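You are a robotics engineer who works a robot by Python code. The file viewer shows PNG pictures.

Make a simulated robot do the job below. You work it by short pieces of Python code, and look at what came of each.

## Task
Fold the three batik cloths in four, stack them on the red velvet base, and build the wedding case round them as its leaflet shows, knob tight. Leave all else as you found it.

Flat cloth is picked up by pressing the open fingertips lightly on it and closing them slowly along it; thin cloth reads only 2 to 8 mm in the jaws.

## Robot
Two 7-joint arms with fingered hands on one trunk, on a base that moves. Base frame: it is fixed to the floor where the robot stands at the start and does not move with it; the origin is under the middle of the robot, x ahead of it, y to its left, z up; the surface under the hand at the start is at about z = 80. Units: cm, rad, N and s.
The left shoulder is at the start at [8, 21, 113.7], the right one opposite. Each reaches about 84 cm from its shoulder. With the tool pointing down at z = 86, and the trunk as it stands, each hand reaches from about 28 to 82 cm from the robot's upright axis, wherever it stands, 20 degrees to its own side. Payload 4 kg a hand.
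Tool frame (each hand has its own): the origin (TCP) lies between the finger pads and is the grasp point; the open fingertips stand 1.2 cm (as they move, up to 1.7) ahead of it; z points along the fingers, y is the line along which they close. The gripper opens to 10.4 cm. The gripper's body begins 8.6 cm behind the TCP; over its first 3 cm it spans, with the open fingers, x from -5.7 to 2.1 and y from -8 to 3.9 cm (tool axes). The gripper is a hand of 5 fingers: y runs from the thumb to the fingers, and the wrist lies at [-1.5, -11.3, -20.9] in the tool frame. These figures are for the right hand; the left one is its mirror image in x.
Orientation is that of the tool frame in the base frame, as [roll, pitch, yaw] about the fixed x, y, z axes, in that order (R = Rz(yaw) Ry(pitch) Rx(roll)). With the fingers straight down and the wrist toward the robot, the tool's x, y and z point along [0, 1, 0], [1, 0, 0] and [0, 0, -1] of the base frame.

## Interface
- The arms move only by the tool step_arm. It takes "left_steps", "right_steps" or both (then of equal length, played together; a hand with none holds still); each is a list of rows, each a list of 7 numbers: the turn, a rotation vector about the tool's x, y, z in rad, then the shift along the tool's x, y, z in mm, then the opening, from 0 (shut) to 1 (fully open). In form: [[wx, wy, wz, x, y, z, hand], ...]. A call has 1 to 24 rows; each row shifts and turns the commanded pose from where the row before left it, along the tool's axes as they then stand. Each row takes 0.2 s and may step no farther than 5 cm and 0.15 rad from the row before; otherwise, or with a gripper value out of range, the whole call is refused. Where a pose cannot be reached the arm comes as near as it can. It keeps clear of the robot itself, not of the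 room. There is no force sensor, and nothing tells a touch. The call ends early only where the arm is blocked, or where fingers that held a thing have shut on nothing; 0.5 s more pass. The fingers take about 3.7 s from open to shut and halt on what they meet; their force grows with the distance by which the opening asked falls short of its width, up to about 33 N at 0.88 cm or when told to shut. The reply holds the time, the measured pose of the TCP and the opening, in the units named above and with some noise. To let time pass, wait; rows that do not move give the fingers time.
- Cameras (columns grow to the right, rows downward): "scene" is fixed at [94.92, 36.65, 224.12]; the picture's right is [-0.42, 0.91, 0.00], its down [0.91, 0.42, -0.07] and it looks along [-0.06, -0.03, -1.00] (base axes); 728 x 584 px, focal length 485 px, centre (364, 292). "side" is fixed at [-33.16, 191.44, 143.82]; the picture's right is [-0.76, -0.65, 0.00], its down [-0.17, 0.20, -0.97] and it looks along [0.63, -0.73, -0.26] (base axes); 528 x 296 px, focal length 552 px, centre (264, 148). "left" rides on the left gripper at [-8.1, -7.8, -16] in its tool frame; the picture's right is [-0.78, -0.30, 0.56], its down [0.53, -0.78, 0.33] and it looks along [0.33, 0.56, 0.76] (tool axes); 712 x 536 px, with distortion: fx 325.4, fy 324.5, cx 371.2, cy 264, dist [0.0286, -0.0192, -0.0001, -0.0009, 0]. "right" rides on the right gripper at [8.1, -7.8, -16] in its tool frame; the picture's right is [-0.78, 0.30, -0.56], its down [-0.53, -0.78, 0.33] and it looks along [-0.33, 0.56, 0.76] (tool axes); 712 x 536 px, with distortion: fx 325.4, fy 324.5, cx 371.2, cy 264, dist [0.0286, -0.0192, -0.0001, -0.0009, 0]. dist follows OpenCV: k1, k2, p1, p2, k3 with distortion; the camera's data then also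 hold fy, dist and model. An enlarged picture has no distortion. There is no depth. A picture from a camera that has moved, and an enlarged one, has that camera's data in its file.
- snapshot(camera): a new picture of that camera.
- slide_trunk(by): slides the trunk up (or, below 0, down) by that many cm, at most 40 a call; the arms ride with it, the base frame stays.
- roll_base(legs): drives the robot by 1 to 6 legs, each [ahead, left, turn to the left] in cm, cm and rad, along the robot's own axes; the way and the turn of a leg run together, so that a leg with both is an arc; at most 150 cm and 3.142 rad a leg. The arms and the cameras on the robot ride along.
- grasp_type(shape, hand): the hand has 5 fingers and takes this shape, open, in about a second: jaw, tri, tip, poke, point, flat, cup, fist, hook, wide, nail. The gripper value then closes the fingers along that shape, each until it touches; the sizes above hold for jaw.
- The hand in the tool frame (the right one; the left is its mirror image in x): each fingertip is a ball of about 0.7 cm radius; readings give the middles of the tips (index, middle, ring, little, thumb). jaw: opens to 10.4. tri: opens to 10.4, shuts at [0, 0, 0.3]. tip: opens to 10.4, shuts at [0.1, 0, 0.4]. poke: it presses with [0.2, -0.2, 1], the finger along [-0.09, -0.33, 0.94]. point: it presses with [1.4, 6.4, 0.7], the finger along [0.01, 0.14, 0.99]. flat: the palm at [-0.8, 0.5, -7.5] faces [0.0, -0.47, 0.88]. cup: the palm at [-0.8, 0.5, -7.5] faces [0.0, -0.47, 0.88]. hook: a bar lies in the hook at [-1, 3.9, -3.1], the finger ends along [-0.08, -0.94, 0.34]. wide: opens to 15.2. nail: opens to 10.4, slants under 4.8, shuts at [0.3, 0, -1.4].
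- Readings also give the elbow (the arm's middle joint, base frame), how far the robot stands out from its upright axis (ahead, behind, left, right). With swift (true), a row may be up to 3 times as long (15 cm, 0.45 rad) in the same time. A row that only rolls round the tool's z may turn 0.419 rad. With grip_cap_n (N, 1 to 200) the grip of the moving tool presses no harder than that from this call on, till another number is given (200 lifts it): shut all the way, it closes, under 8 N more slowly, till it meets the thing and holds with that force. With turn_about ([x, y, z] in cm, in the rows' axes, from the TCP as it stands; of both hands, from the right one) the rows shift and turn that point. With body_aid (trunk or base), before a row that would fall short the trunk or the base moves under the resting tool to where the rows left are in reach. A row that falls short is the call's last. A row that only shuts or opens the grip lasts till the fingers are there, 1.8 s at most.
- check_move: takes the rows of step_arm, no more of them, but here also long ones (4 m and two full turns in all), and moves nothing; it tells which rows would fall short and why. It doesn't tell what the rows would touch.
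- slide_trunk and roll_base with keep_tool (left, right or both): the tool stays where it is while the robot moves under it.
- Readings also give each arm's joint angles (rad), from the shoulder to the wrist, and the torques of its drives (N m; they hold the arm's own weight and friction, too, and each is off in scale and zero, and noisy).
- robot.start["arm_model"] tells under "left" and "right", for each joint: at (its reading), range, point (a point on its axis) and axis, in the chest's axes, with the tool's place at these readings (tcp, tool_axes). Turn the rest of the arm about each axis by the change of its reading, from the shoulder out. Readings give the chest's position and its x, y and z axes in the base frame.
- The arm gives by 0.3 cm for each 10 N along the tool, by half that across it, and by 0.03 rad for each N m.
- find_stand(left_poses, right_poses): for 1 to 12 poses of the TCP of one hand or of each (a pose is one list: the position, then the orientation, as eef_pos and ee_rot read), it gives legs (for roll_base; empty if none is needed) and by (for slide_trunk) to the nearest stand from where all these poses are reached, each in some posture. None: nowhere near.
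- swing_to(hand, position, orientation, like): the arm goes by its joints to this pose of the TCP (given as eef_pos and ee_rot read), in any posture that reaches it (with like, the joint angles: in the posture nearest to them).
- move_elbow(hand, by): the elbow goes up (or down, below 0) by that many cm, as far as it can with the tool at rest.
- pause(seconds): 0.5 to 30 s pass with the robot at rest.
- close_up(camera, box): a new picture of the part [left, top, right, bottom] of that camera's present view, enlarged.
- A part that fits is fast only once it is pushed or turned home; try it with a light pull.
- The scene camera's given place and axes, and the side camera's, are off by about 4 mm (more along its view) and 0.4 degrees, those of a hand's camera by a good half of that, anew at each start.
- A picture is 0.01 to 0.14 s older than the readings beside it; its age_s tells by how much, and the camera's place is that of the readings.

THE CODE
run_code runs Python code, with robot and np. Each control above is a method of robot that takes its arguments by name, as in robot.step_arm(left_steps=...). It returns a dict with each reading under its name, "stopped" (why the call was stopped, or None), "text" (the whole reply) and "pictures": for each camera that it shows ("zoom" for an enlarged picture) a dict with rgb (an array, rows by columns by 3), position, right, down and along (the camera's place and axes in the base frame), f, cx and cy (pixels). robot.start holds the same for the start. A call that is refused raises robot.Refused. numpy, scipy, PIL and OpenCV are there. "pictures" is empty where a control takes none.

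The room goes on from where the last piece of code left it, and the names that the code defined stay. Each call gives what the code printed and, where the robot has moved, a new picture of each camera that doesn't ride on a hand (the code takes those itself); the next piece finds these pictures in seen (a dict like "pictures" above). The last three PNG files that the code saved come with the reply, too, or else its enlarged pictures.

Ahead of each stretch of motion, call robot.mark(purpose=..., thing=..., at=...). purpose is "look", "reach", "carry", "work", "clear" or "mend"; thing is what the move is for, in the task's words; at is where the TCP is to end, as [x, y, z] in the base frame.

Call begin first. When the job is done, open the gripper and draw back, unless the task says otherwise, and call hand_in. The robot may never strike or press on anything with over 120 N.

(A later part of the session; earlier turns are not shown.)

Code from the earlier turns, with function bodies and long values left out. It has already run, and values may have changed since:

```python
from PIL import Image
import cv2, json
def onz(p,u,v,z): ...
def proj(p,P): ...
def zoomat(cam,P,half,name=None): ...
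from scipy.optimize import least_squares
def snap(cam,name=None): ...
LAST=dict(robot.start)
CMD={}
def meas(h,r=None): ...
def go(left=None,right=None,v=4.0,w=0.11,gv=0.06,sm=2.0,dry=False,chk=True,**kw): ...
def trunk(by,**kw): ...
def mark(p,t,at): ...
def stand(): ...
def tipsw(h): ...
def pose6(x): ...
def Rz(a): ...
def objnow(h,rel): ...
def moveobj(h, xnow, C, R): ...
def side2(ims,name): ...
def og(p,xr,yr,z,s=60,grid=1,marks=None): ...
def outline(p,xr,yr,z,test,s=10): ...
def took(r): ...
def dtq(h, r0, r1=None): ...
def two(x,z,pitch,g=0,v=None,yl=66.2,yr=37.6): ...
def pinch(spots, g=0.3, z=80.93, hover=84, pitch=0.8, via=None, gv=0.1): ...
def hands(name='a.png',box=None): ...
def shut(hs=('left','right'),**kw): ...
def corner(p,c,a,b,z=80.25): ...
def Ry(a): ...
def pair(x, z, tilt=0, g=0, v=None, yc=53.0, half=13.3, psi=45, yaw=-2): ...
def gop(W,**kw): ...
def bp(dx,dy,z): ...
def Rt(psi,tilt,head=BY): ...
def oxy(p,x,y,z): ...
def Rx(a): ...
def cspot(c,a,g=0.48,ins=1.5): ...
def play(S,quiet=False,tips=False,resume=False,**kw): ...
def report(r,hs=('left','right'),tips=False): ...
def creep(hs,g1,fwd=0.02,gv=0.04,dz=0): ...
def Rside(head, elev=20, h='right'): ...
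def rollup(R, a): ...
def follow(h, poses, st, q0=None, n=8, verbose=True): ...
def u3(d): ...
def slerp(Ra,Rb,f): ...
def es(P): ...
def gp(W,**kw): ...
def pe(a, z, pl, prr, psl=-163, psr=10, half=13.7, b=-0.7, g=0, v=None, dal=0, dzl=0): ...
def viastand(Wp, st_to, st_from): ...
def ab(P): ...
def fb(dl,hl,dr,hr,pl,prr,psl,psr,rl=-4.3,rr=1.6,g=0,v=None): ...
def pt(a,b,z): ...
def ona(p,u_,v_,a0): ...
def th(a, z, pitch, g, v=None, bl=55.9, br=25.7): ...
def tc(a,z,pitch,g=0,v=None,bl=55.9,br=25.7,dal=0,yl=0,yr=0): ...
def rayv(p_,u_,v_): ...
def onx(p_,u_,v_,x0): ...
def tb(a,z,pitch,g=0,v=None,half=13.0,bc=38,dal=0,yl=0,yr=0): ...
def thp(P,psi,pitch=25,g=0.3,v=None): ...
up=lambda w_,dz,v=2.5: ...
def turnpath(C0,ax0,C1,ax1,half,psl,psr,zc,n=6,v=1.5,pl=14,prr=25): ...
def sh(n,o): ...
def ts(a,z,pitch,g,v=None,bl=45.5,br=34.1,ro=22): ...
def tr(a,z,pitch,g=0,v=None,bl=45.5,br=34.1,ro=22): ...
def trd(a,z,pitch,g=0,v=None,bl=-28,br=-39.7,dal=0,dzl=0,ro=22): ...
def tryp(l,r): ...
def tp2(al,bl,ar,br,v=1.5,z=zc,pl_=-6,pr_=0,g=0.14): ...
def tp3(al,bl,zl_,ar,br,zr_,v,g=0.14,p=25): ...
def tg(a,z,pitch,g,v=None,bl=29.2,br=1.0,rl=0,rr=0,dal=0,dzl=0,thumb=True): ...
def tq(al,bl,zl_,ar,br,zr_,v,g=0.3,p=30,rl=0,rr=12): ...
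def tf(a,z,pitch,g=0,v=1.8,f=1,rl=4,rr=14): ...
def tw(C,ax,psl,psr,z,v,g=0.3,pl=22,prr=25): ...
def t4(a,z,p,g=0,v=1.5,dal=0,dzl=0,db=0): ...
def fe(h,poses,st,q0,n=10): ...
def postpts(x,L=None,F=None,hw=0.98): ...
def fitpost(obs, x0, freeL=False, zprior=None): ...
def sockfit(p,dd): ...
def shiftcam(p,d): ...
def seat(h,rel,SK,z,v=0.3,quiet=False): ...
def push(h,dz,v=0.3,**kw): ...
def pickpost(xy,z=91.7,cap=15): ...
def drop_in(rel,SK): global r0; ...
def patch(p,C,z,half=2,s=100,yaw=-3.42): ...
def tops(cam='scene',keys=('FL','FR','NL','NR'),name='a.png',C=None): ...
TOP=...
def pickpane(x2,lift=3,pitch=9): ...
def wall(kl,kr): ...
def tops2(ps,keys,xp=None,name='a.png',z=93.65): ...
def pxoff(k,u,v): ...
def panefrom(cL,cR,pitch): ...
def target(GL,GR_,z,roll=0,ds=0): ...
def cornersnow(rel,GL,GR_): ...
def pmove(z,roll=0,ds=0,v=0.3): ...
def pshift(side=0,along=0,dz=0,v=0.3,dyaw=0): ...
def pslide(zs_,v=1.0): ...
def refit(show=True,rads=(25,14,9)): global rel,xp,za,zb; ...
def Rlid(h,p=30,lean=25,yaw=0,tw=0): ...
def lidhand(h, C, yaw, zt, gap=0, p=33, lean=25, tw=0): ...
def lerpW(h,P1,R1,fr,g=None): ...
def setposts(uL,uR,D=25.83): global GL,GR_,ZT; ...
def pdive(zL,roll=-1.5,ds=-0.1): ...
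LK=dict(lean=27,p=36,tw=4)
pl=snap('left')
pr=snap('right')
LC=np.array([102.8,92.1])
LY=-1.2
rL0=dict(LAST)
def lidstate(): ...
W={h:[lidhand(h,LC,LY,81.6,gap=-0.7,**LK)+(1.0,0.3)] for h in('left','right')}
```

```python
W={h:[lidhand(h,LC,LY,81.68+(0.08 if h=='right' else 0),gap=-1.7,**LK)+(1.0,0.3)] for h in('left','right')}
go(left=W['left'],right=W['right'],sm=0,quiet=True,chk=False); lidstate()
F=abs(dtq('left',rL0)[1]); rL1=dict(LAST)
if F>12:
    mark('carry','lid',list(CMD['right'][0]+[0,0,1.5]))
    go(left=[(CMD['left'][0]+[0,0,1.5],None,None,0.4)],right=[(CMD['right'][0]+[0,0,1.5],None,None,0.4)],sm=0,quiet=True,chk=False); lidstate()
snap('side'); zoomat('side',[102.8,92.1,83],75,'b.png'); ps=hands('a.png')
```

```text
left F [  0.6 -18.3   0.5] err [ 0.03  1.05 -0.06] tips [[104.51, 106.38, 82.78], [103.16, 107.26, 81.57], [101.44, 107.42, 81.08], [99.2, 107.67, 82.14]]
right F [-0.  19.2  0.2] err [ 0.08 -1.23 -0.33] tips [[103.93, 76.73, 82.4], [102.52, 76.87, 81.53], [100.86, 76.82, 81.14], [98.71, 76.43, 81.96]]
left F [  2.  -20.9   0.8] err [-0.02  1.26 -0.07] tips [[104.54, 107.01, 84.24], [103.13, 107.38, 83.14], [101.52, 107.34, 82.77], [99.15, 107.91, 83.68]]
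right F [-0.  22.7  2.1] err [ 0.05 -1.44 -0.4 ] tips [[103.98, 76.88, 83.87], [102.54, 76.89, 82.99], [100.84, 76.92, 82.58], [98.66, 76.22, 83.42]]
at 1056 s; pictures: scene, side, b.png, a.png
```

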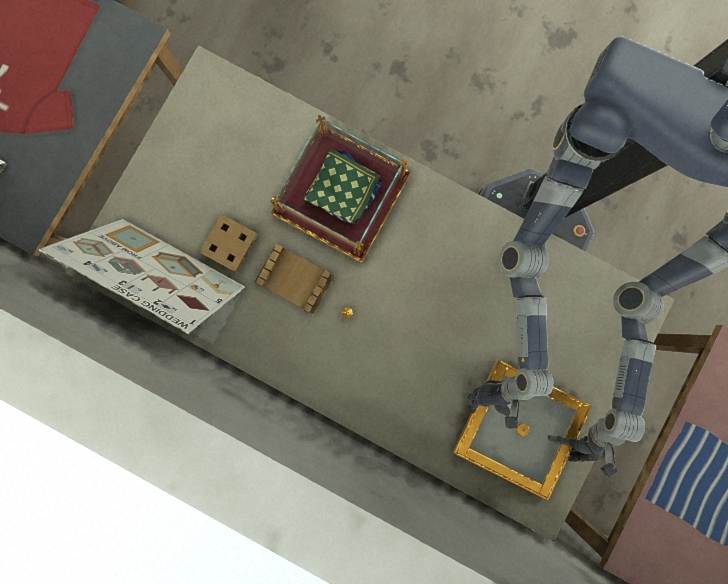

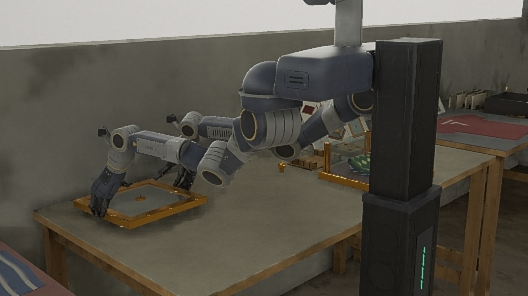

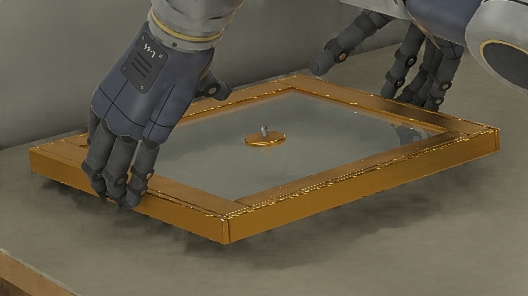

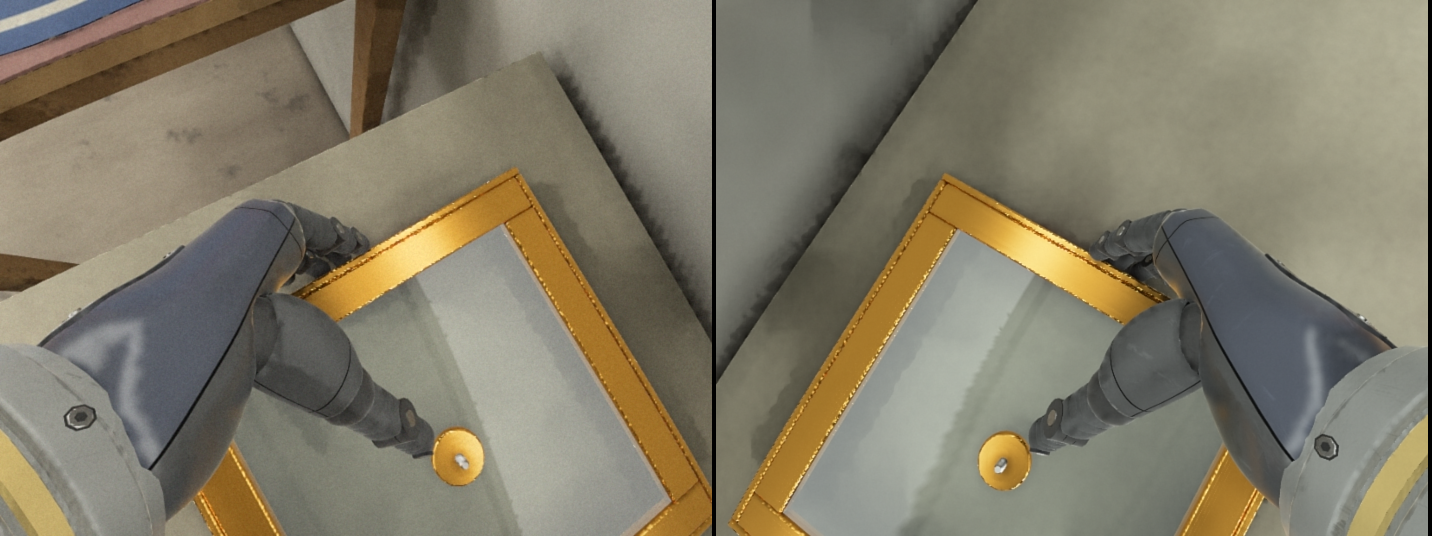

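```python
def both(d,v=1.0,**kw):
    return go(left=[(CMD['left'][0]+d,None,None,v)],right=[(CMD['right'][0]+d,None,None,v)],sm=0,quiet=True,chk=False,**kw)
both(np.array([-1.0,0,2.0]),0.5); lidstate()
snap('side'); sd=zoomat('side',[102.8,92.1,84],75,'b.png'); ps=hands('a.png')
```

```text
left F [  2.  -22.4  -0.4] err [-0.06  1.39 -0.03] tips [[103.47, 107.21, 86.17], [102.05, 107.2, 85.22], [100.36, 107.35, 84.96], [98.07, 108.01, 85.71]]
right F [ 0.3 23.6  1.1] err [ 0.08 -1.53 -0.41] tips [[102.95, 76.8, 85.93], [101.49, 76.87, 85.02], [99.77, 76.85, 84.47], [97.65, 76.15, 85.41]]
at 1060 s; pictures: scene, side, b.png, a.png
```

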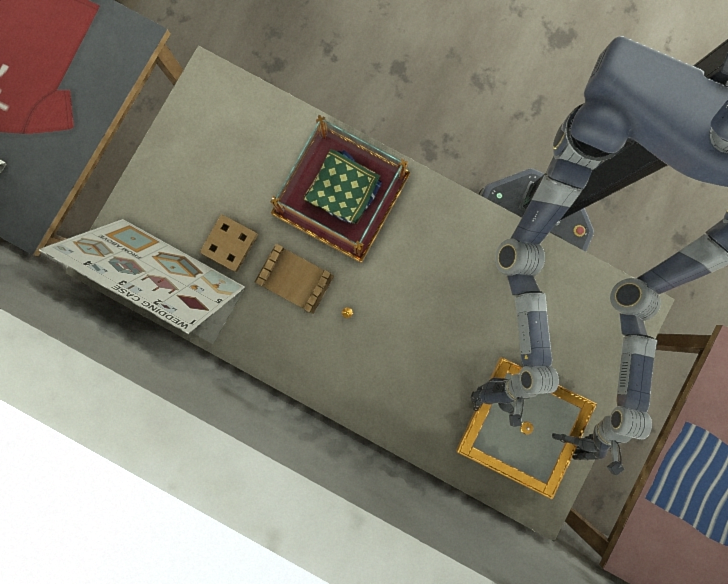

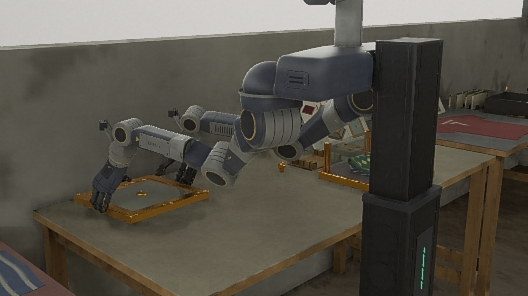

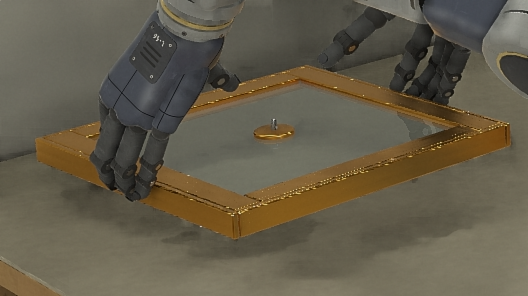

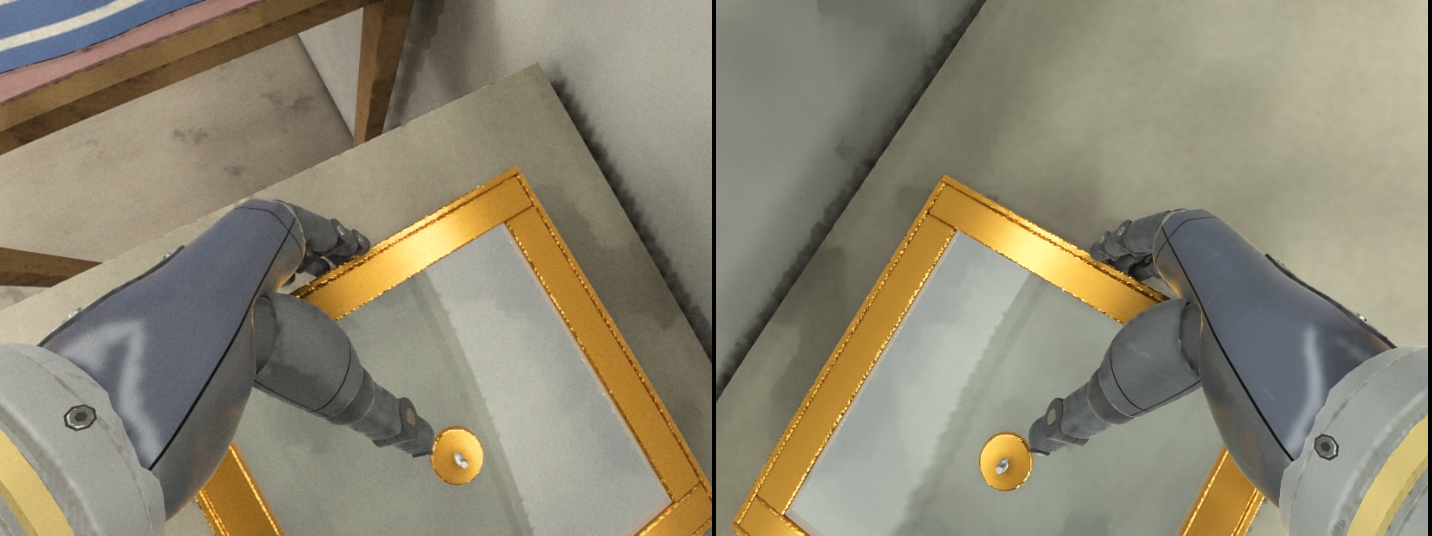

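```python
snap('scene'); sc_=zoomat('scene',[102,92,85.5],100,'a.png')
def lidpts(x):
    C,R=pose6(x); d={}
    for k,(sa,sb) in {'FL':(1,1),'FR':(1,-1),'NL':(-1,1),'NR':(-1,-1)}.items():
        d['o'+k]=C+R@[sa*14.55,sb*14.55,0]; d['i'+k]=C+R@[sa*11.5,sb*11.5,0]; d['b'+k]=C+R@[sa*14.55,sb*14.55,-2.2]
    d['boss']=C+R@[0,0,0.1]
    return d
def fitlid(obs,x0):
    s=least_squares(lambda x:np.concatenate([(proj(p,lidpts(x)[k])-uv)*np.linalg.norm(p['position']-x[:3])/p['f'] for p,k,uv in obs]),x0)
    print('lid',np.round(s.x,2),'res',np.round(s.fun,2)); return s.x
pl,pr=ps
obs=[(pl,'oFL',(517,169)),(pl,'iFL',(503,223)),(pl,'iFR',(671,502)),(pl,'boss',(457,456)),(pr,'oFR',(230,175)),(pr,'iFR',(242,230)),(pr,'oFL',(17,525)),(pr,'iFL',(70,513)),(pr,'boss',(290,461))]
xl=fitlid(obs,np.array([102,92,85.5,-1.2,3,0]))
xl2=fitlid([(sd,'oFL',(35,138)),(sd,'oNL',(236,213)),(sd,'oNR',(510,125)),(sd,'oFR',(306,65)),(sd,'bNL',(236,239)),(sd,'bNR',(510,146))],xl)
```

```text
lid [101.69  91.96  85.87  -1.21   1.75   0.73] res [-0.18  0.19 -0.    0.2  -0.27  0.16 -0.17  0.06 -0.14  0.05 -0.18 -0.09 -0.06 -0.12 -0.25  0.02 -0.18 -0.1 ]
lid [100.35  92.85  86.38  -0.74   1.38   0.8 ] res [ 0.04 -0.04 -0.09 -0.02 -0.02 -0.13 -0.05  0.04  0.07  0.05  0.05  0.11]
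at 1060 s; pictures: a.png
```

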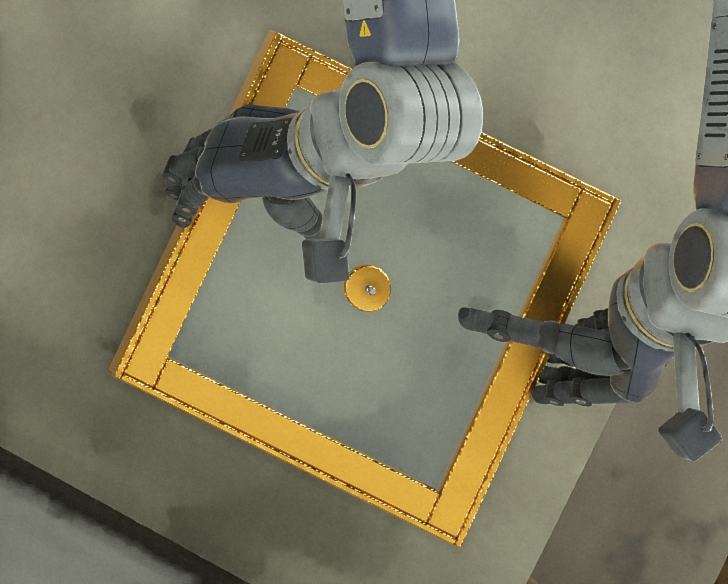

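```python
def lidW(x0,xt,v=1.0):
    C0,R0=pose6(np.array(x0,float)); C1,R1=pose6(np.array(xt,float)); D=R1@R0.T
    return {h:(C1+D@(CMD[h][0]-C0),D@CMD[h][1],None,v) for h in('left','right')}
xl=np.array([101.7,92,85.85,-1.2,1.55,0.75])
xt=np.array([95,91,91,-1.2,0,0]); W=lidW(xl,xt,1.2)
mark('carry','lid',[61.7,4,100])
go(left=[W['left']],right=[W['right']],sm=0,quiet=True); xl=xt; lidstate()
c0=dict(CMD); m0={h:meas(h)[0] for h in CMD}
```

```text
left F [  1.7 -24.   -0.7] err [-0.16  1.42 -0.15] tips [[96.61, 106.32, 91.08], [95.25, 106.24, 90.09], [93.56, 106.34, 89.74], [91.26, 107.06, 90.49]]
right F [ 1.  24.8 -2.6] err [ 0.12 -1.52 -0.16] tips [[96.28, 75.83, 91.53], [94.85, 75.9, 90.57], [93.28, 75.82, 90.05], [91.0, 75.18, 90.85]]
at 1062 s; pictures: scene, side
```

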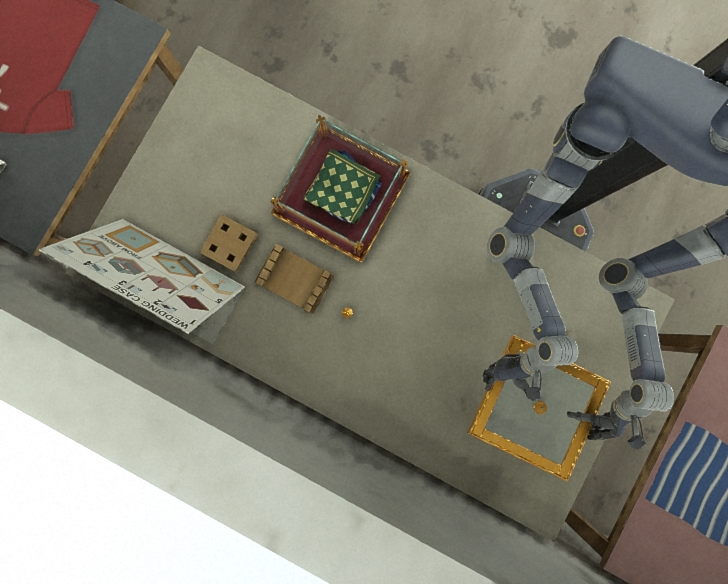

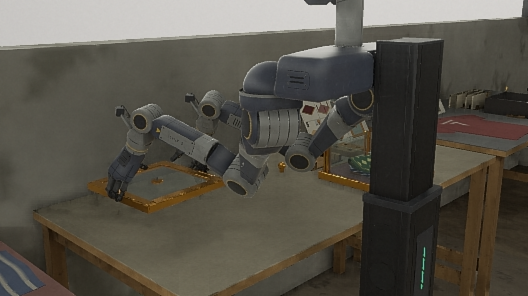

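```python
def bodymove(fn,**kw):
    # base or trunk move that keeps my record of the commanded (preloaded) poses
    s0=stand(); r=took(fn(**kw)); s1=stand(); D=Rz(s1[2]-s0[2]); o0=np.array([s0[0],s0[1],s0[3]]); o1=np.array([s1[0],s1[1],s1[3]])
    for h in CMD: CMD[h]=(o1+D@(CMD[h][0]-o0),D@CMD[h][1])
    global xl
    xl=np.r_[o1+D@(xl[:3]-o0),xl[3]+s1[2]-s0[2],xl[4:]]
    print('stand',np.round(s1,2),r['stopped']); return r
def sq():
    print('squeeze',[np.round(dtq(h,rL0),1).tolist() for h in('left','right')],'err',[np.round(meas(h)[0]-CMD[h][0],2).tolist() for h in('left','right')],'gap',round(np.linalg.norm(meas('left')[0]-meas('right')[0]),2))
xt=np.array([93,89,83.4,-1.2,0,0]); W=lidW(xl,xt,1.2)
go(left=[W['left']],right=[W['right']],sm=0,quiet=True); xl=xt; sq()
bodymove(robot.roll_base,legs=[[-2.0,-5.0,0.0]]); sq()
both(np.array([0,0,0.1]),0.3); xl[2]+=0.1; sq()
```

```text
squeeze [[-0.5, -22.6, -1.9], [-2.4, 24.5, -2.2]] err [[-0.14, 1.48, -0.16], [0.08, -1.44, -0.12]] gap 20.85
stand [ 27.18  80.37   0.95 120.09] None
squeeze [[2.6, -23.0, -2.4], [-2.8, 25.1, -1.7]] err [[-0.17, 1.43, -0.16], [0.1, -1.47, -0.12]] gap 20.84
squeeze [[-0.0, -23.1, -1.3], [-3.9, 24.6, -1.2]] err [[-0.15, 1.52, -0.19], [0.12, -1.38, -0.1]] gap 20.84
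at 1066 s; pictures: scene, side
```

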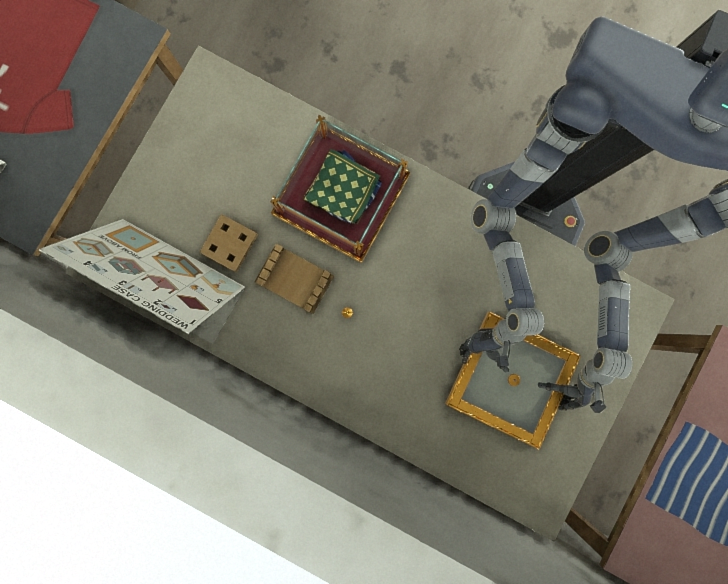

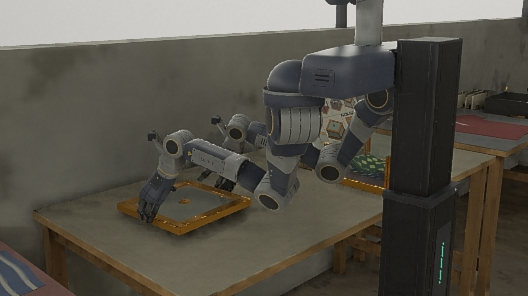

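```python
bodymove(robot.slide_trunk,by=0.8); sq()
if abs(dtq('left',rL0)[1])>18:
    both(np.array([0,0,0.3]),0.3); xl[2]+=0.3; sq()
    if abs(dtq('left',rL0)[1])>18:
        bodymove(robot.slide_trunk,by=15.0); sq()
print(xl); ps=hands('a.png')
```

```text
stand [ 27.24  80.44   0.97 120.88] None
squeeze [[0.1, -23.5, -1.6], [-4.5, 24.6, -0.3]] err [[-0.14, 1.57, -0.18], [0.1, -1.4, -0.17]] gap 20.91
squeeze [[0.8, -23.4, -1.9], [-2.8, 24.9, -1.6]] err [[-0.14, 1.58, -0.18], [0.06, -1.4, -0.1]] gap 20.92
stand [ 27.3   80.44   0.97 135.83] None
squeeze [[-0.5, -23.3, -0.4], [-4.9, 24.4, -0.1]] err [[-0.15, 1.54, -0.14], [0.06, -1.37, -0.19]] gap 20.85
[91.05 83.9  99.53 -1.19  0.    0.  ]
at 1070 s; pictures: scene, side, a.png
```

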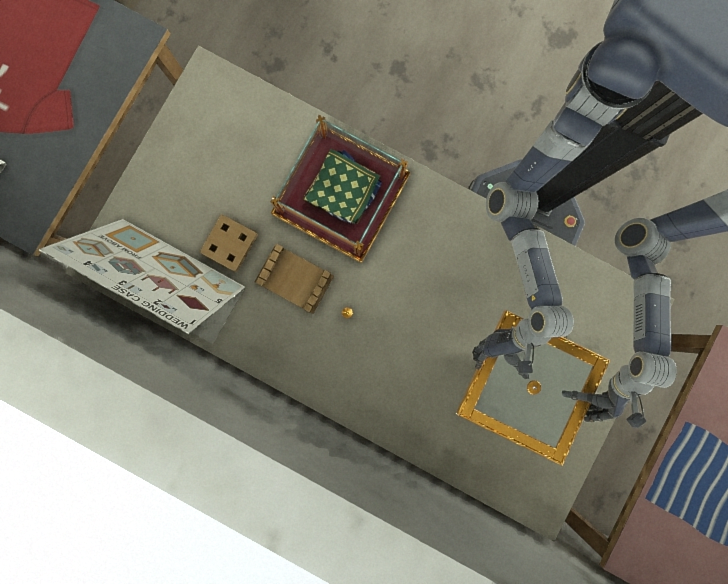

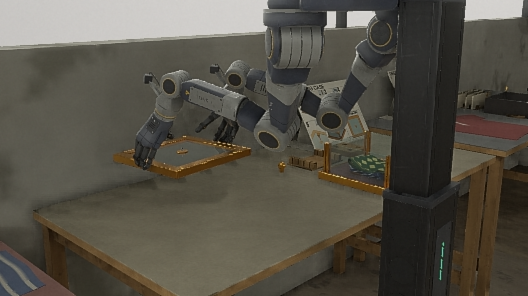

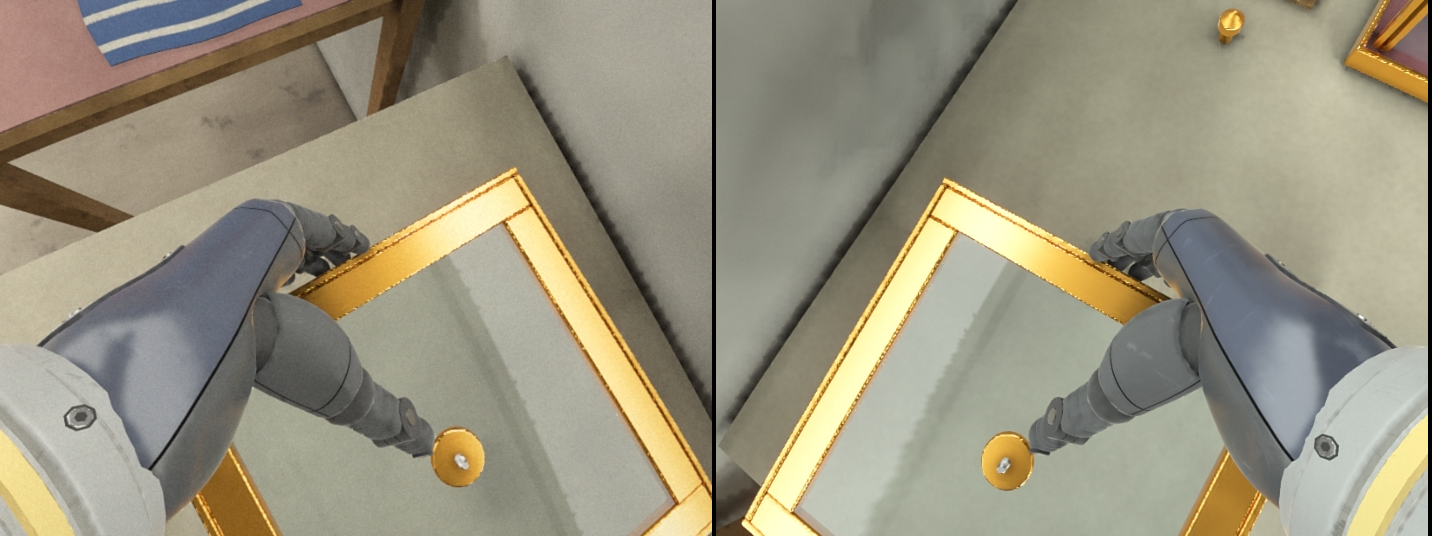

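```python
s0=stand(); off=Rz(-s0[2])@(xl[:3]-[s0[0],s0[1],0]); th=s0[2]+(-3.45-xl[3]); tgt=np.array([62.15,15.21,0])-Rz(th)@off; print(off,th,tgt)
dt=np.radians(th-s0[2]); a=np.radians(s0[2])+dt/2; d=tgt[:2]-s0[:2]; k=(dt/2)/np.sin(dt/2)
leg=[float(k*(d[0]*np.cos(a)+d[1]*np.sin(a))),float(k*(-d[0]*np.sin(a)+d[1]*np.cos(a))),float(dt)]; print(leg)
bodymove(robot.roll_base,legs=[leg]); sq(); print(xl)
snap('scene'); sc_=zoomat('scene',[62,15,97],100,'b.png'); ps=hands('a.png'); snap('side'); sd=zoomat('side',[62,15,94],75,'c.png')
```

```text
[63.8   2.38 99.53] -1.2874252653729548 [ -1.69  14.27 -99.53]
[-28.803751487630738, -66.25927549848679, -0.03936989077982453]
stand [ -0.95  15.39  -0.56 135.83] None
squeeze [[1.1, -23.3, -2.4], [-0.9, 25.2, -1.7]] err [[-0.09, 1.58, -0.04], [0.01, -1.35, -0.14]] gap 20.86
[62.87 17.15 99.53 -2.72  0.    0.  ]
at 1085 s; pictures: scene, side, b.png, a.png, c.png
```

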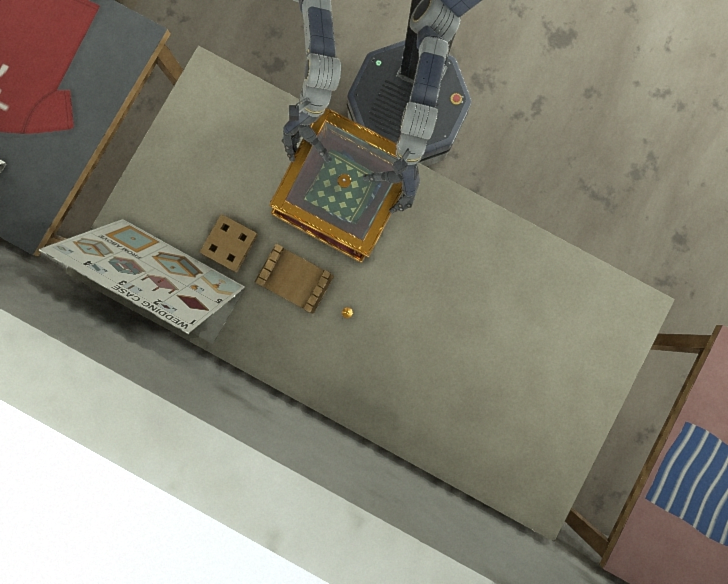

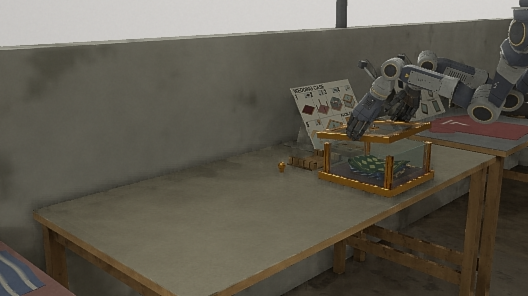

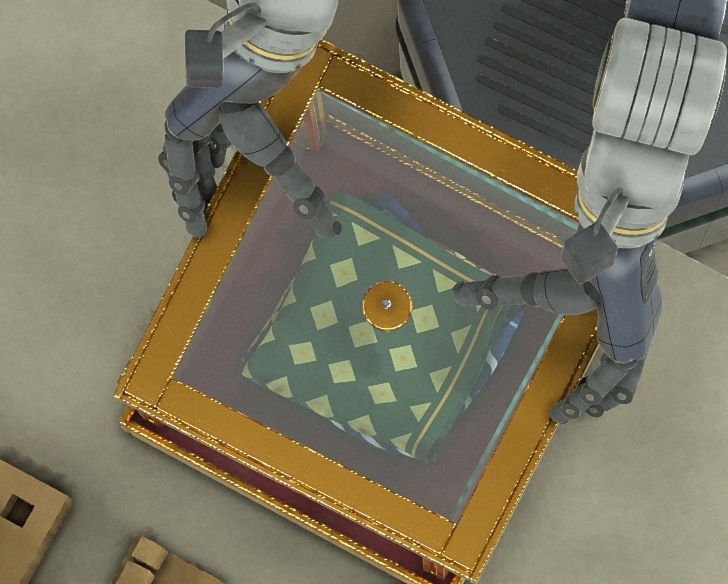

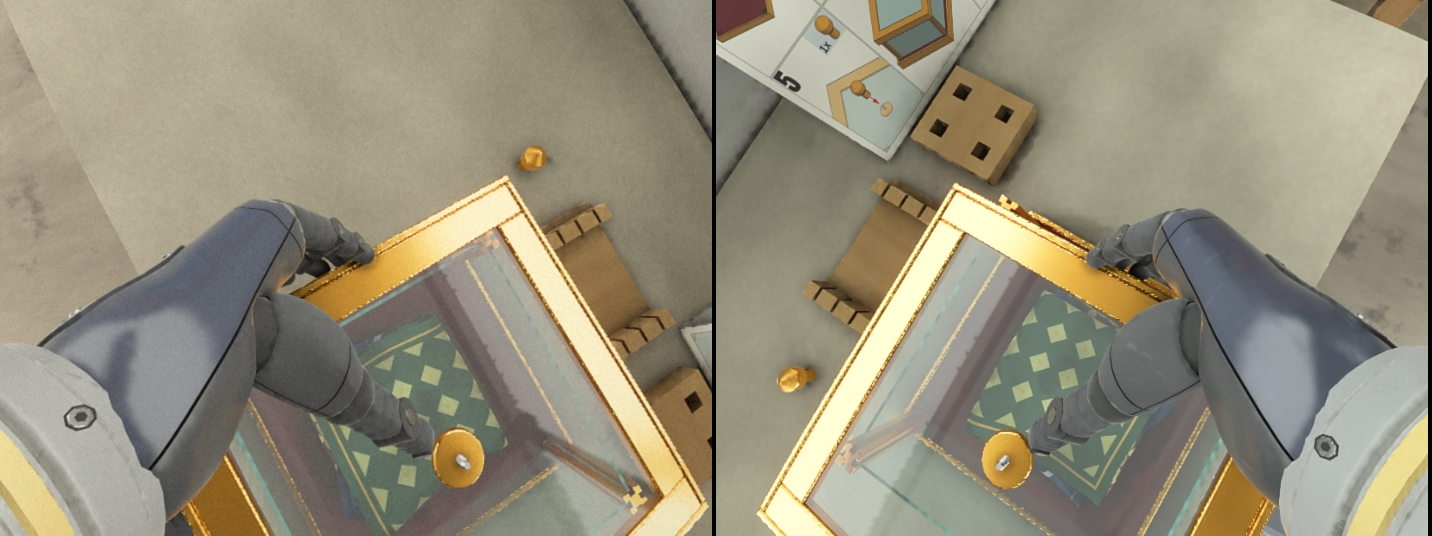

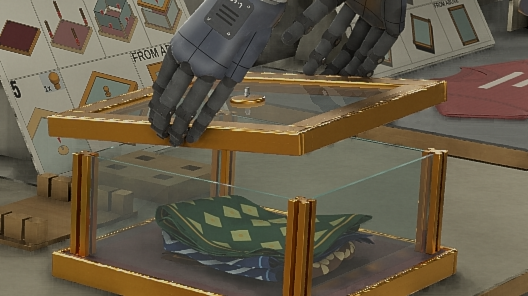

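```python
pl,pr=ps
obsH=[(pl,'oFL',(508,177)),(pl,'iFL',(497,229)),(pl,'iFR',(663,496)),(pl,'oFR',(708,508)),(pl,'boss',(458,457)),(pr,'oFR',(239,184)),(pr,'iFR',(249,233)),(pr,'oFL',(41,513)),(pr,'iFL',(91,502)),(pr,'boss',(291,460))]
obsS=[(sc_,'oNR',(326,41)),(sc_,'oFR',(115,396)),(sc_,'iNR',(320,89)),(sc_,'iFR',(174,378)),(sc_,'iFL',(454,521)),(sc_,'boss',(387,305))]
for k,uv in (('FL',(85,153)),('NL',(301,200)),('NR',(434,151))): print(k,proj(sd,[*TOP[k],93.65])-uv)
sh_=np.mean([proj(sd,[*TOP[k],93.65])-uv for k,uv in (('FL',(85,153)),('NL',(301,200)),('NR',(434,151)))],0)
obsD=[(sd,k,np.array(uv)+sh_) for k,uv in [('oFL',(48,118)),('bFL',(48,137)),('oNL',(302,130)),('bNL',(302,156)),('oNR',(446,81)),('bNR',(446,101))]]
xh=fitlid(obsH,xl); xs_=fitlid(obsS+obsD,xl); xa=fitlid(obsH+obsS+obsD,xl)
print(np.round(tipsw('left')[:4],2),np.round(tipsw('right')[:4],2))
for h in('left','right'):
    C,R=pose6(xs_); print(h,np.round((tipsw(h)[:4]-C)@R,2).tolist())
print(onz(pl,635,498,93.65),onz(pr,132,457,93.65))
```

```text
FL [ 0.94 -0.58]
NL [ 1.56 -1.08]
NR [ 1.76 -0.65]
lid [62.86 17.44 99.57 -2.49  5.04 -0.89] res [-0.26  0.2  -0.11  0.06 -0.25  0.34 -0.24  0.03 -0.16  0.05 -0.23 -0.16 -0.23 -0.07 -0.02 -0.14 -0.4   0.04 -0.2  -0.21]
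lid [62.73 17.52 99.63 -2.68  6.32 -0.13] res [-1.56 -0.79  0.44 -0.23  0.22 -0.07  0.23 -0.25  0.32  0.02  0.28 -0.    0.07 -0.15  0.22  0.05 -0.58  0.19 -0.48 -0.1  -0.23  0.14 -0.17  0.24]
lid [62.81 17.48 99.73 -2.62  5.83 -0.68] res [-0.27  0.2  -0.12  0.05 -0.35  0.37 -0.4   0.04 -0.16  0.13 -0.11 -0.07 -0.15 -0.01 -0.02 -0.1  -0.43  0.11 -0.24 -0.04 -1.66 -0.78  0.29 -0.22
  0.12 -0.05  0.11 -0.24  0.27  0.06  0.2   0.02  0.03 -0.25  0.18 -0.05 -0.6   0.36 -0.5   0.05 -0.3  -0.   -0.24  0.09]
[[ 64.75  31.85 100.08]
 [ 63.42  32.51  98.81]
 [ 61.9   32.72  98.45]
 [ 59.56  33.45  99.15]] [[ 63.67   2.72 100.28]
 [ 62.25   2.12  99.05]
 [ 60.58   2.12  98.51]
 [ 58.4    1.59  99.42]]
left [[1.29, 14.41, 0.62], [0.08, 15.01, -0.79], [-1.4, 15.15, -1.31], [-3.83, 15.77, -0.87]]
right [[1.55, -14.74, 0.8], [0.3, -15.41, -0.58], [-1.3, -15.48, -1.31], [-3.54, -16.11, -0.64]]
[74.67  1.6  93.65] [75.82 27.62 93.65]
at 1085 s; pictures: none, as the robot has not moved
```

```python
xa=fitlid(obsH+obsS[1:]+obsD,xl)
CT=np.mean([TOP[k] for k in TOP],0)+[-0.02,0.03]; print(CT)
xt=np.array([*CT,97.0,-3.47,0,0]); W=lidW(xa,xt,0.8)
mark('carry','lid',list(W['right'][0]-[0,0,2.3]))
go(left=[W['left']],right=[W['right']],sm=0,quiet=True,w=0.03); xl=xt; sq()
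def lidlook(x,name='a.png'):
    snap('scene'); ims=[]; Z={}
    for k in('FL','FR','NL','NR'):
        c_=lidpts(np.r_[CT,x[2],-3.47,0,0]); m_=(c_['o'+k]+c_['i'+k])/2; z_=zoomat('scene',m_,25); im=patch(z_,m_,x[2],half=2.5,s=80); Z[k]=m_
        for kk in('o','i'):
            d_=c_[kk+k]-m_; cv2.circle(im,(int(round(200-80*d_@u3(86.58))),int(round(200-80*d_@u3(-3.42)))),3,(0,255,255),-1)
        cv2.putText(im,k,(5,20),0,0.7,(255,255,255),2); ims.append(im)
    Image.fromarray(np.hstack(ims)).save(name); return Z
Z=lidlook(xl); snap('side'); sd=zoomat('side',[62,15,94],70,'c.png'); ps=hands('b.png')
```

```text
lid [62.84 17.31 99.74 -2.1   5.94 -0.57] res [-0.33  0.27 -0.14  0.14 -0.26  0.32 -0.33 -0.06 -0.02  0.29 -0.19 -0.16 -0.21 -0.12  0.06 -0.07 -0.34  0.09 -0.18 -0.24  0.19 -0.08 -0.19 -0.05
 -0.01 -0.14  0.24 -0.03  0.03 -0.02  0.13 -0.25  0.28 -0.05 -0.33  0.24 -0.23 -0.06 -0.31 -0.08 -0.26  0.01]
[62.13 15.24]
squeeze [[-6.3, -21.8, 0.2], [-10.3, 23.0, 1.2]] err [[-0.09, 1.8, -0.14], [-0.02, -1.17, -0.09]] gap 20.9
at 1087 s; pictures: scene, side, a.png, c.png, b.png
```

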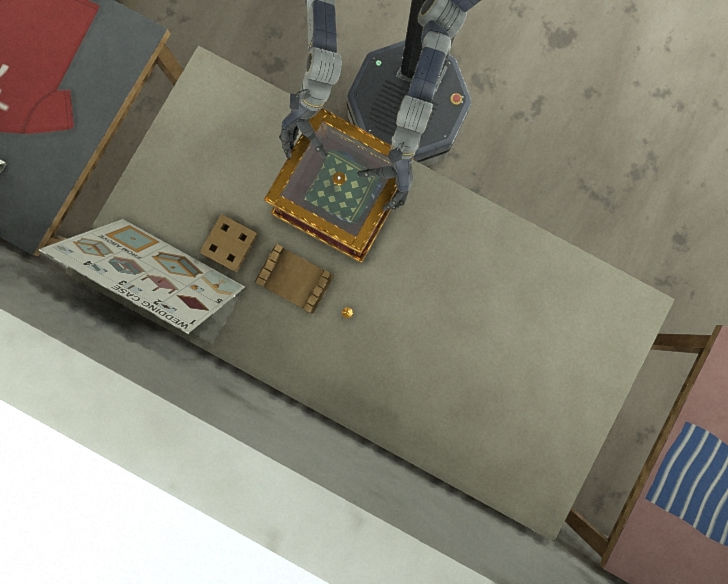

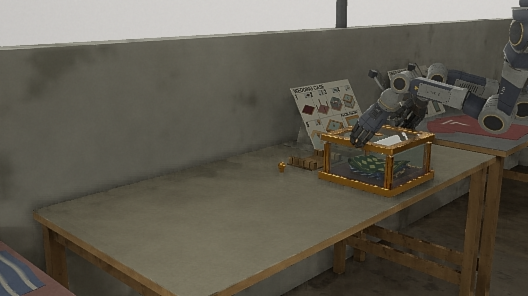

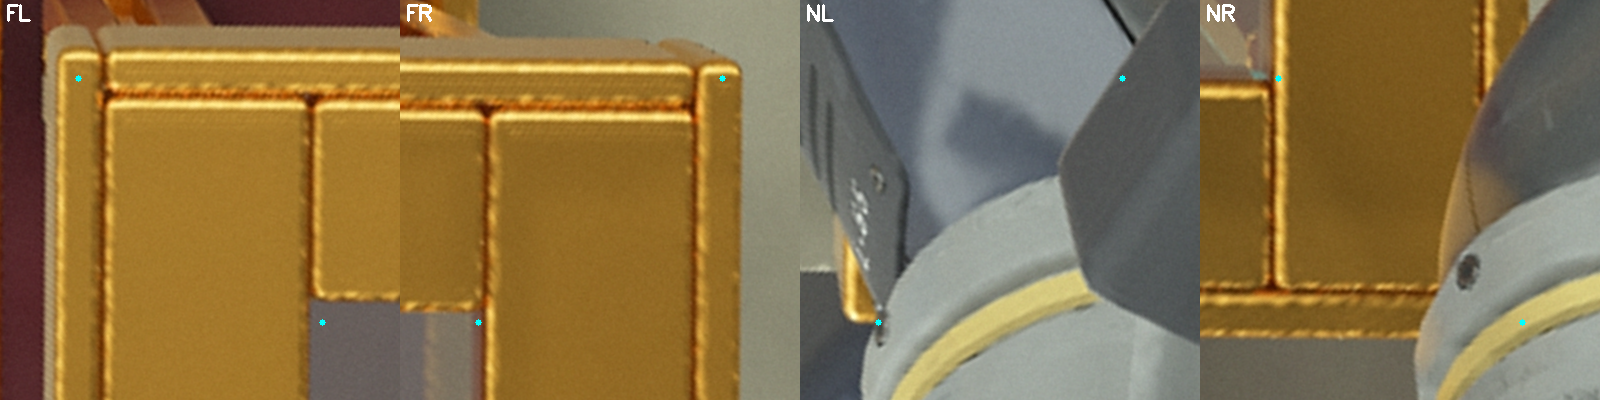

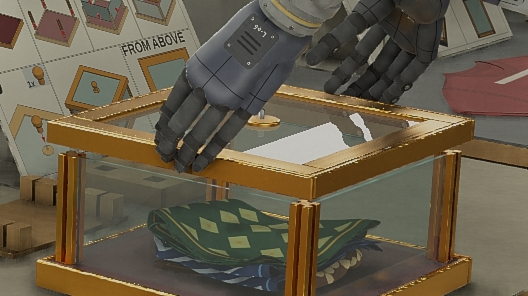

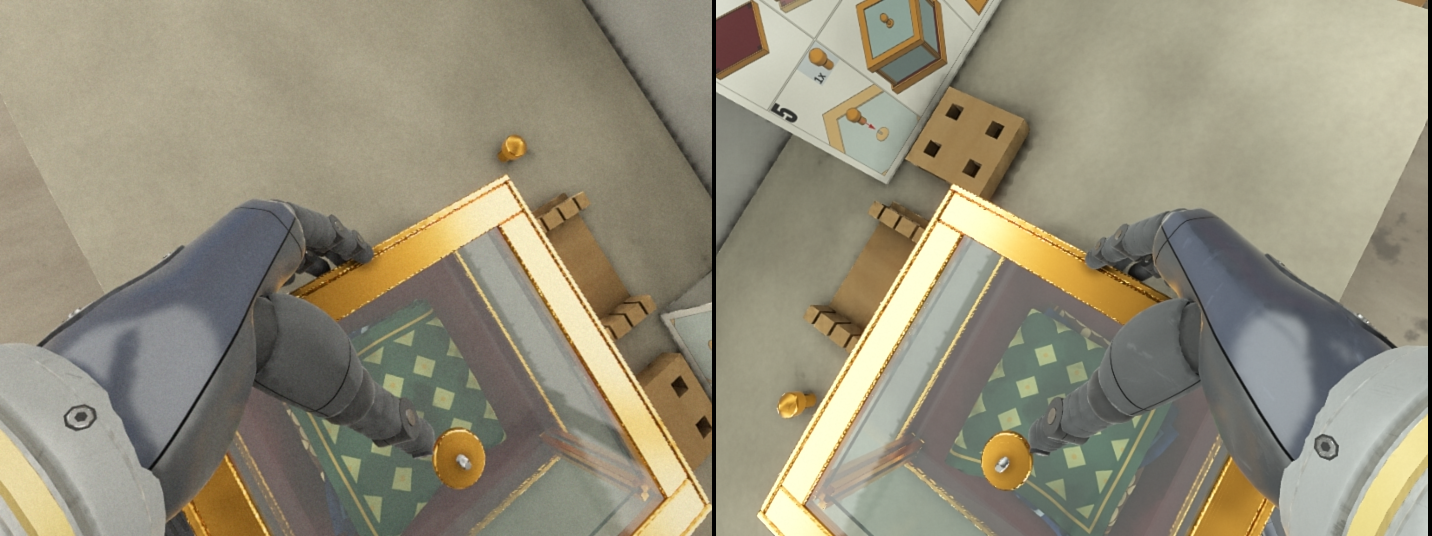

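```python
def lidpts(x):
    C,R=pose6(x); d={}
    for k,(sa,sb) in {'FL':(1,1),'FR':(1,-1),'NL':(-1,1),'NR':(-1,-1)}.items():
        d['o'+k]=C+R@[sa*14.65,sb*14.65,0]; d['i'+k]=C+R@[sa*11.58,sb*11.58,0]; d['b'+k]=C+R@[sa*14.65,sb*14.65,-2.2]
    d['boss']=C+R@[0,0,0.1]
    return d
dd=[proj(sd,[*TOP[k],93.65])-uv for k,uv in (('FL',(71,153)),('NL',(305,203)),('NR',(449,151)))]; print(np.round(dd,1)); sh_=np.mean(dd,0)
obsD=[(sd,k,np.array(uv)+sh_) for k,uv in [('oFL',(47,123)),('bFL',(47,145)),('oNL',(314,174)),('bNL',(314,201)),('oNR',(474,119)),('bNR',(474,140))]]
c_=CT+0.09*u3(-3.42)[:2]+0.085*u3(86.58)[:2]
s=least_squares(lambda y:np.concatenate([proj(p,lidpts(np.r_[c_,y[0],-3.79,y[1:]])[k])-uv for p,k,uv in obsD]),[97,0,0]); print(s.x,np.round(s.fun,1))
xa=np.r_[c_,s.x[0],-3.79,s.x[1:]]
```

```text
[[ 1.4 -0.2]
 [ 0.5 -0.1]
 [-0.2 -0.4]]
[96.79  0.49 -0.15] [ 0.7  0.2  0.3  0.2 -2.8  1.1 -4.1 -1.7 -0.8 -0.7 -2.4  0.2]
at 1087 s; pictures: none, as the robot has not moved
```

```python
xa[4]=0.2; xa[5]=-0.3; xa[2]=96.85
W1=lidW(xa,np.r_[CT,96.3,-3.47,0,0],0.3); W2=lidW(xa,np.r_[CT,95.2,-3.47,0,0],0.3)
r1=dict(LAST)
go(left=[W1['left'],W2['left']],right=[W1['right'],W2['right']],sm=0,quiet=True,w=0.02,chk=False); xl=np.r_[CT,95.2,-3.47,0,0]; sq()
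print([np.round(dtq(h,r1),1) for h in('left','right')])
Z=lidlook(xl); snap('side'); sd=zoomat('side',[62,15,94],70,'c.png'); ps=hands('b.png')
```

```text
squeeze [[-7.9, -21.1, 0.2], [-11.4, 22.0, 2.0]] err [[-0.06, 1.76, -0.14], [-0.01, -1.2, -0.16]] gap 20.9
[array([-0.4,  0.5, -0.3]), array([-0.8, -0.8,  0. ])]
at 1089 s; pictures: scene, side, a.png, c.png, b.png
```

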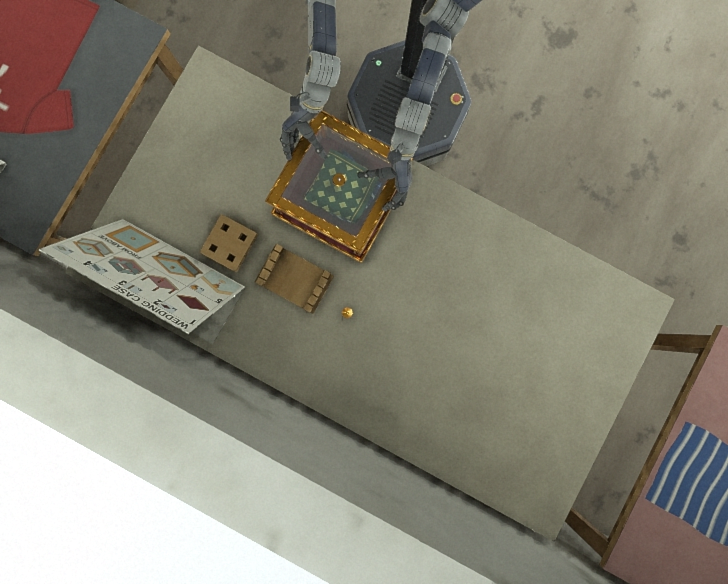

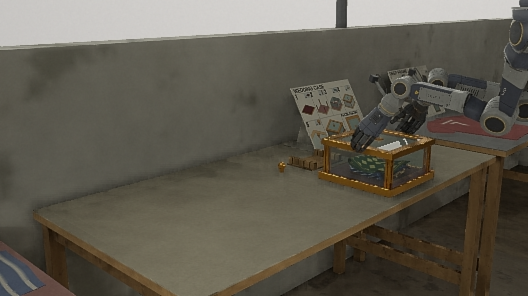

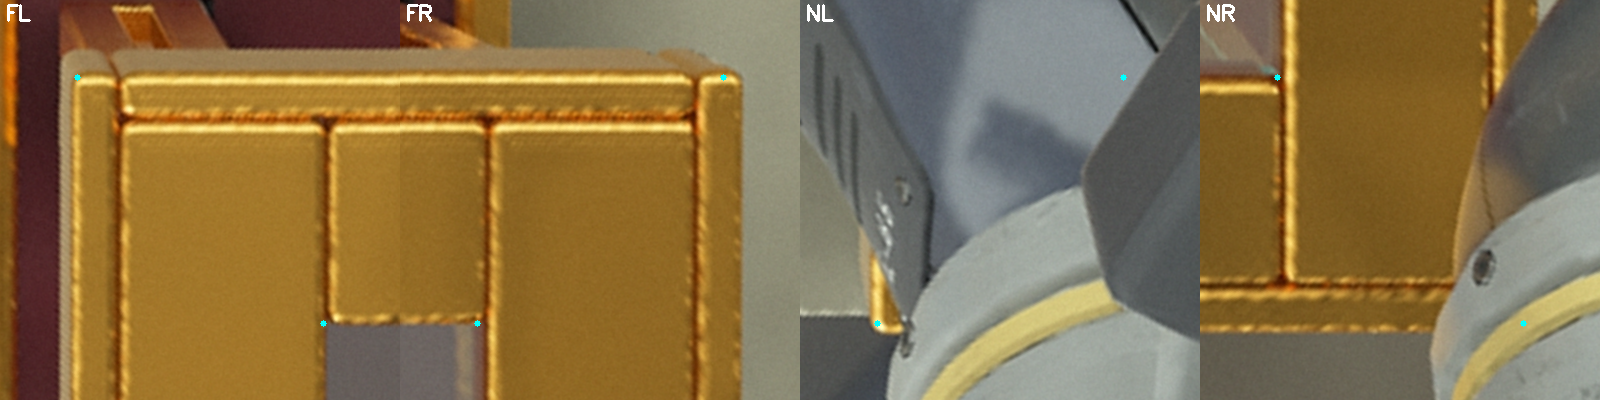

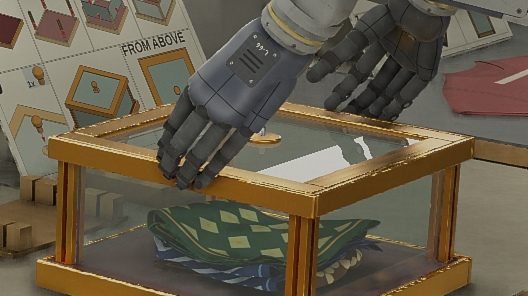

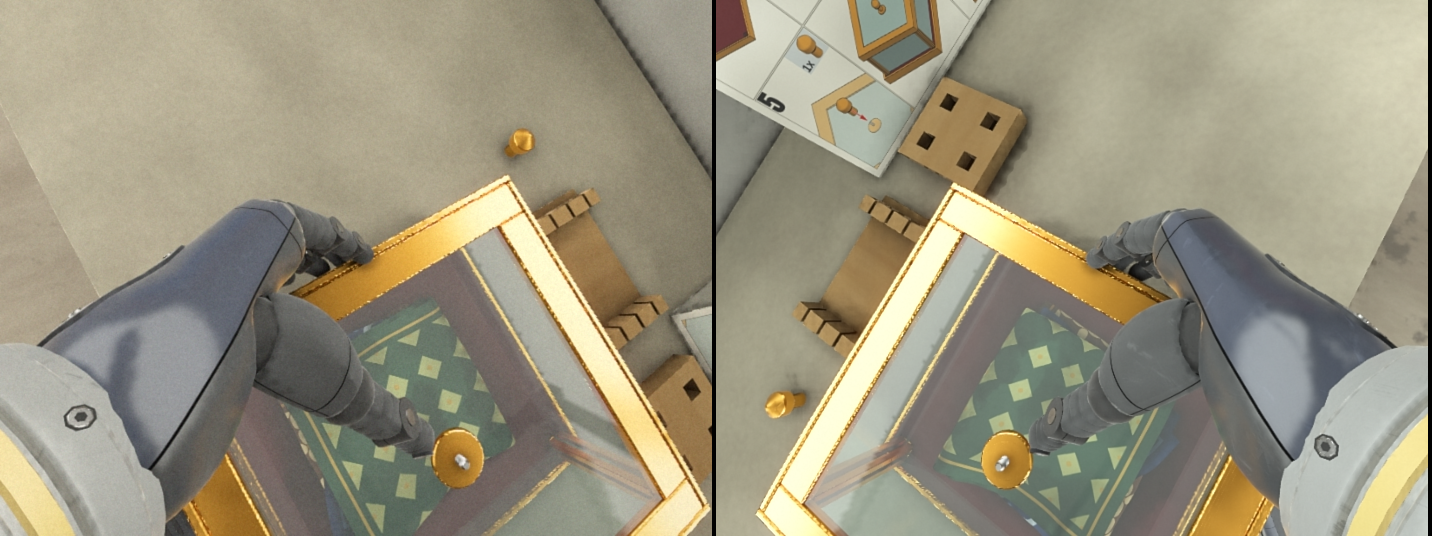

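```python
r1=dict(LAST)
for dz in(-0.7,-0.45):
    both(np.array([0,0.03,dz]),0.3); sq(); print([np.round(dtq(h,r1),1) for h in('left','right')])
xl[2]=94.65
Z=lidlook(xl); snap('side'); sd=zoomat('side',[62,15,94],70,'c.png')
```

```text
squeeze [[-4.6, -21.9, -2.1], [-9.3, 23.3, -0.3]] err [[-0.07, 1.78, -0.04], [-0.0, -1.21, -0.03]] gap 20.93
[array([ 3.7, -0.9, -2.4]), array([ 2.3,  1.4, -2.4])]
squeeze [[-5.4, -20.6, -6.5], [-8.5, 23.0, -5.3]] err [[-0.05, 1.78, 0.31], [0.02, -1.25, 0.33]] gap 20.97
[array([ 3.2,  0.3, -6.9]), array([ 3.4,  1.1, -7.5])]
at 1091 s; pictures: scene, side, a.png, c.png
```

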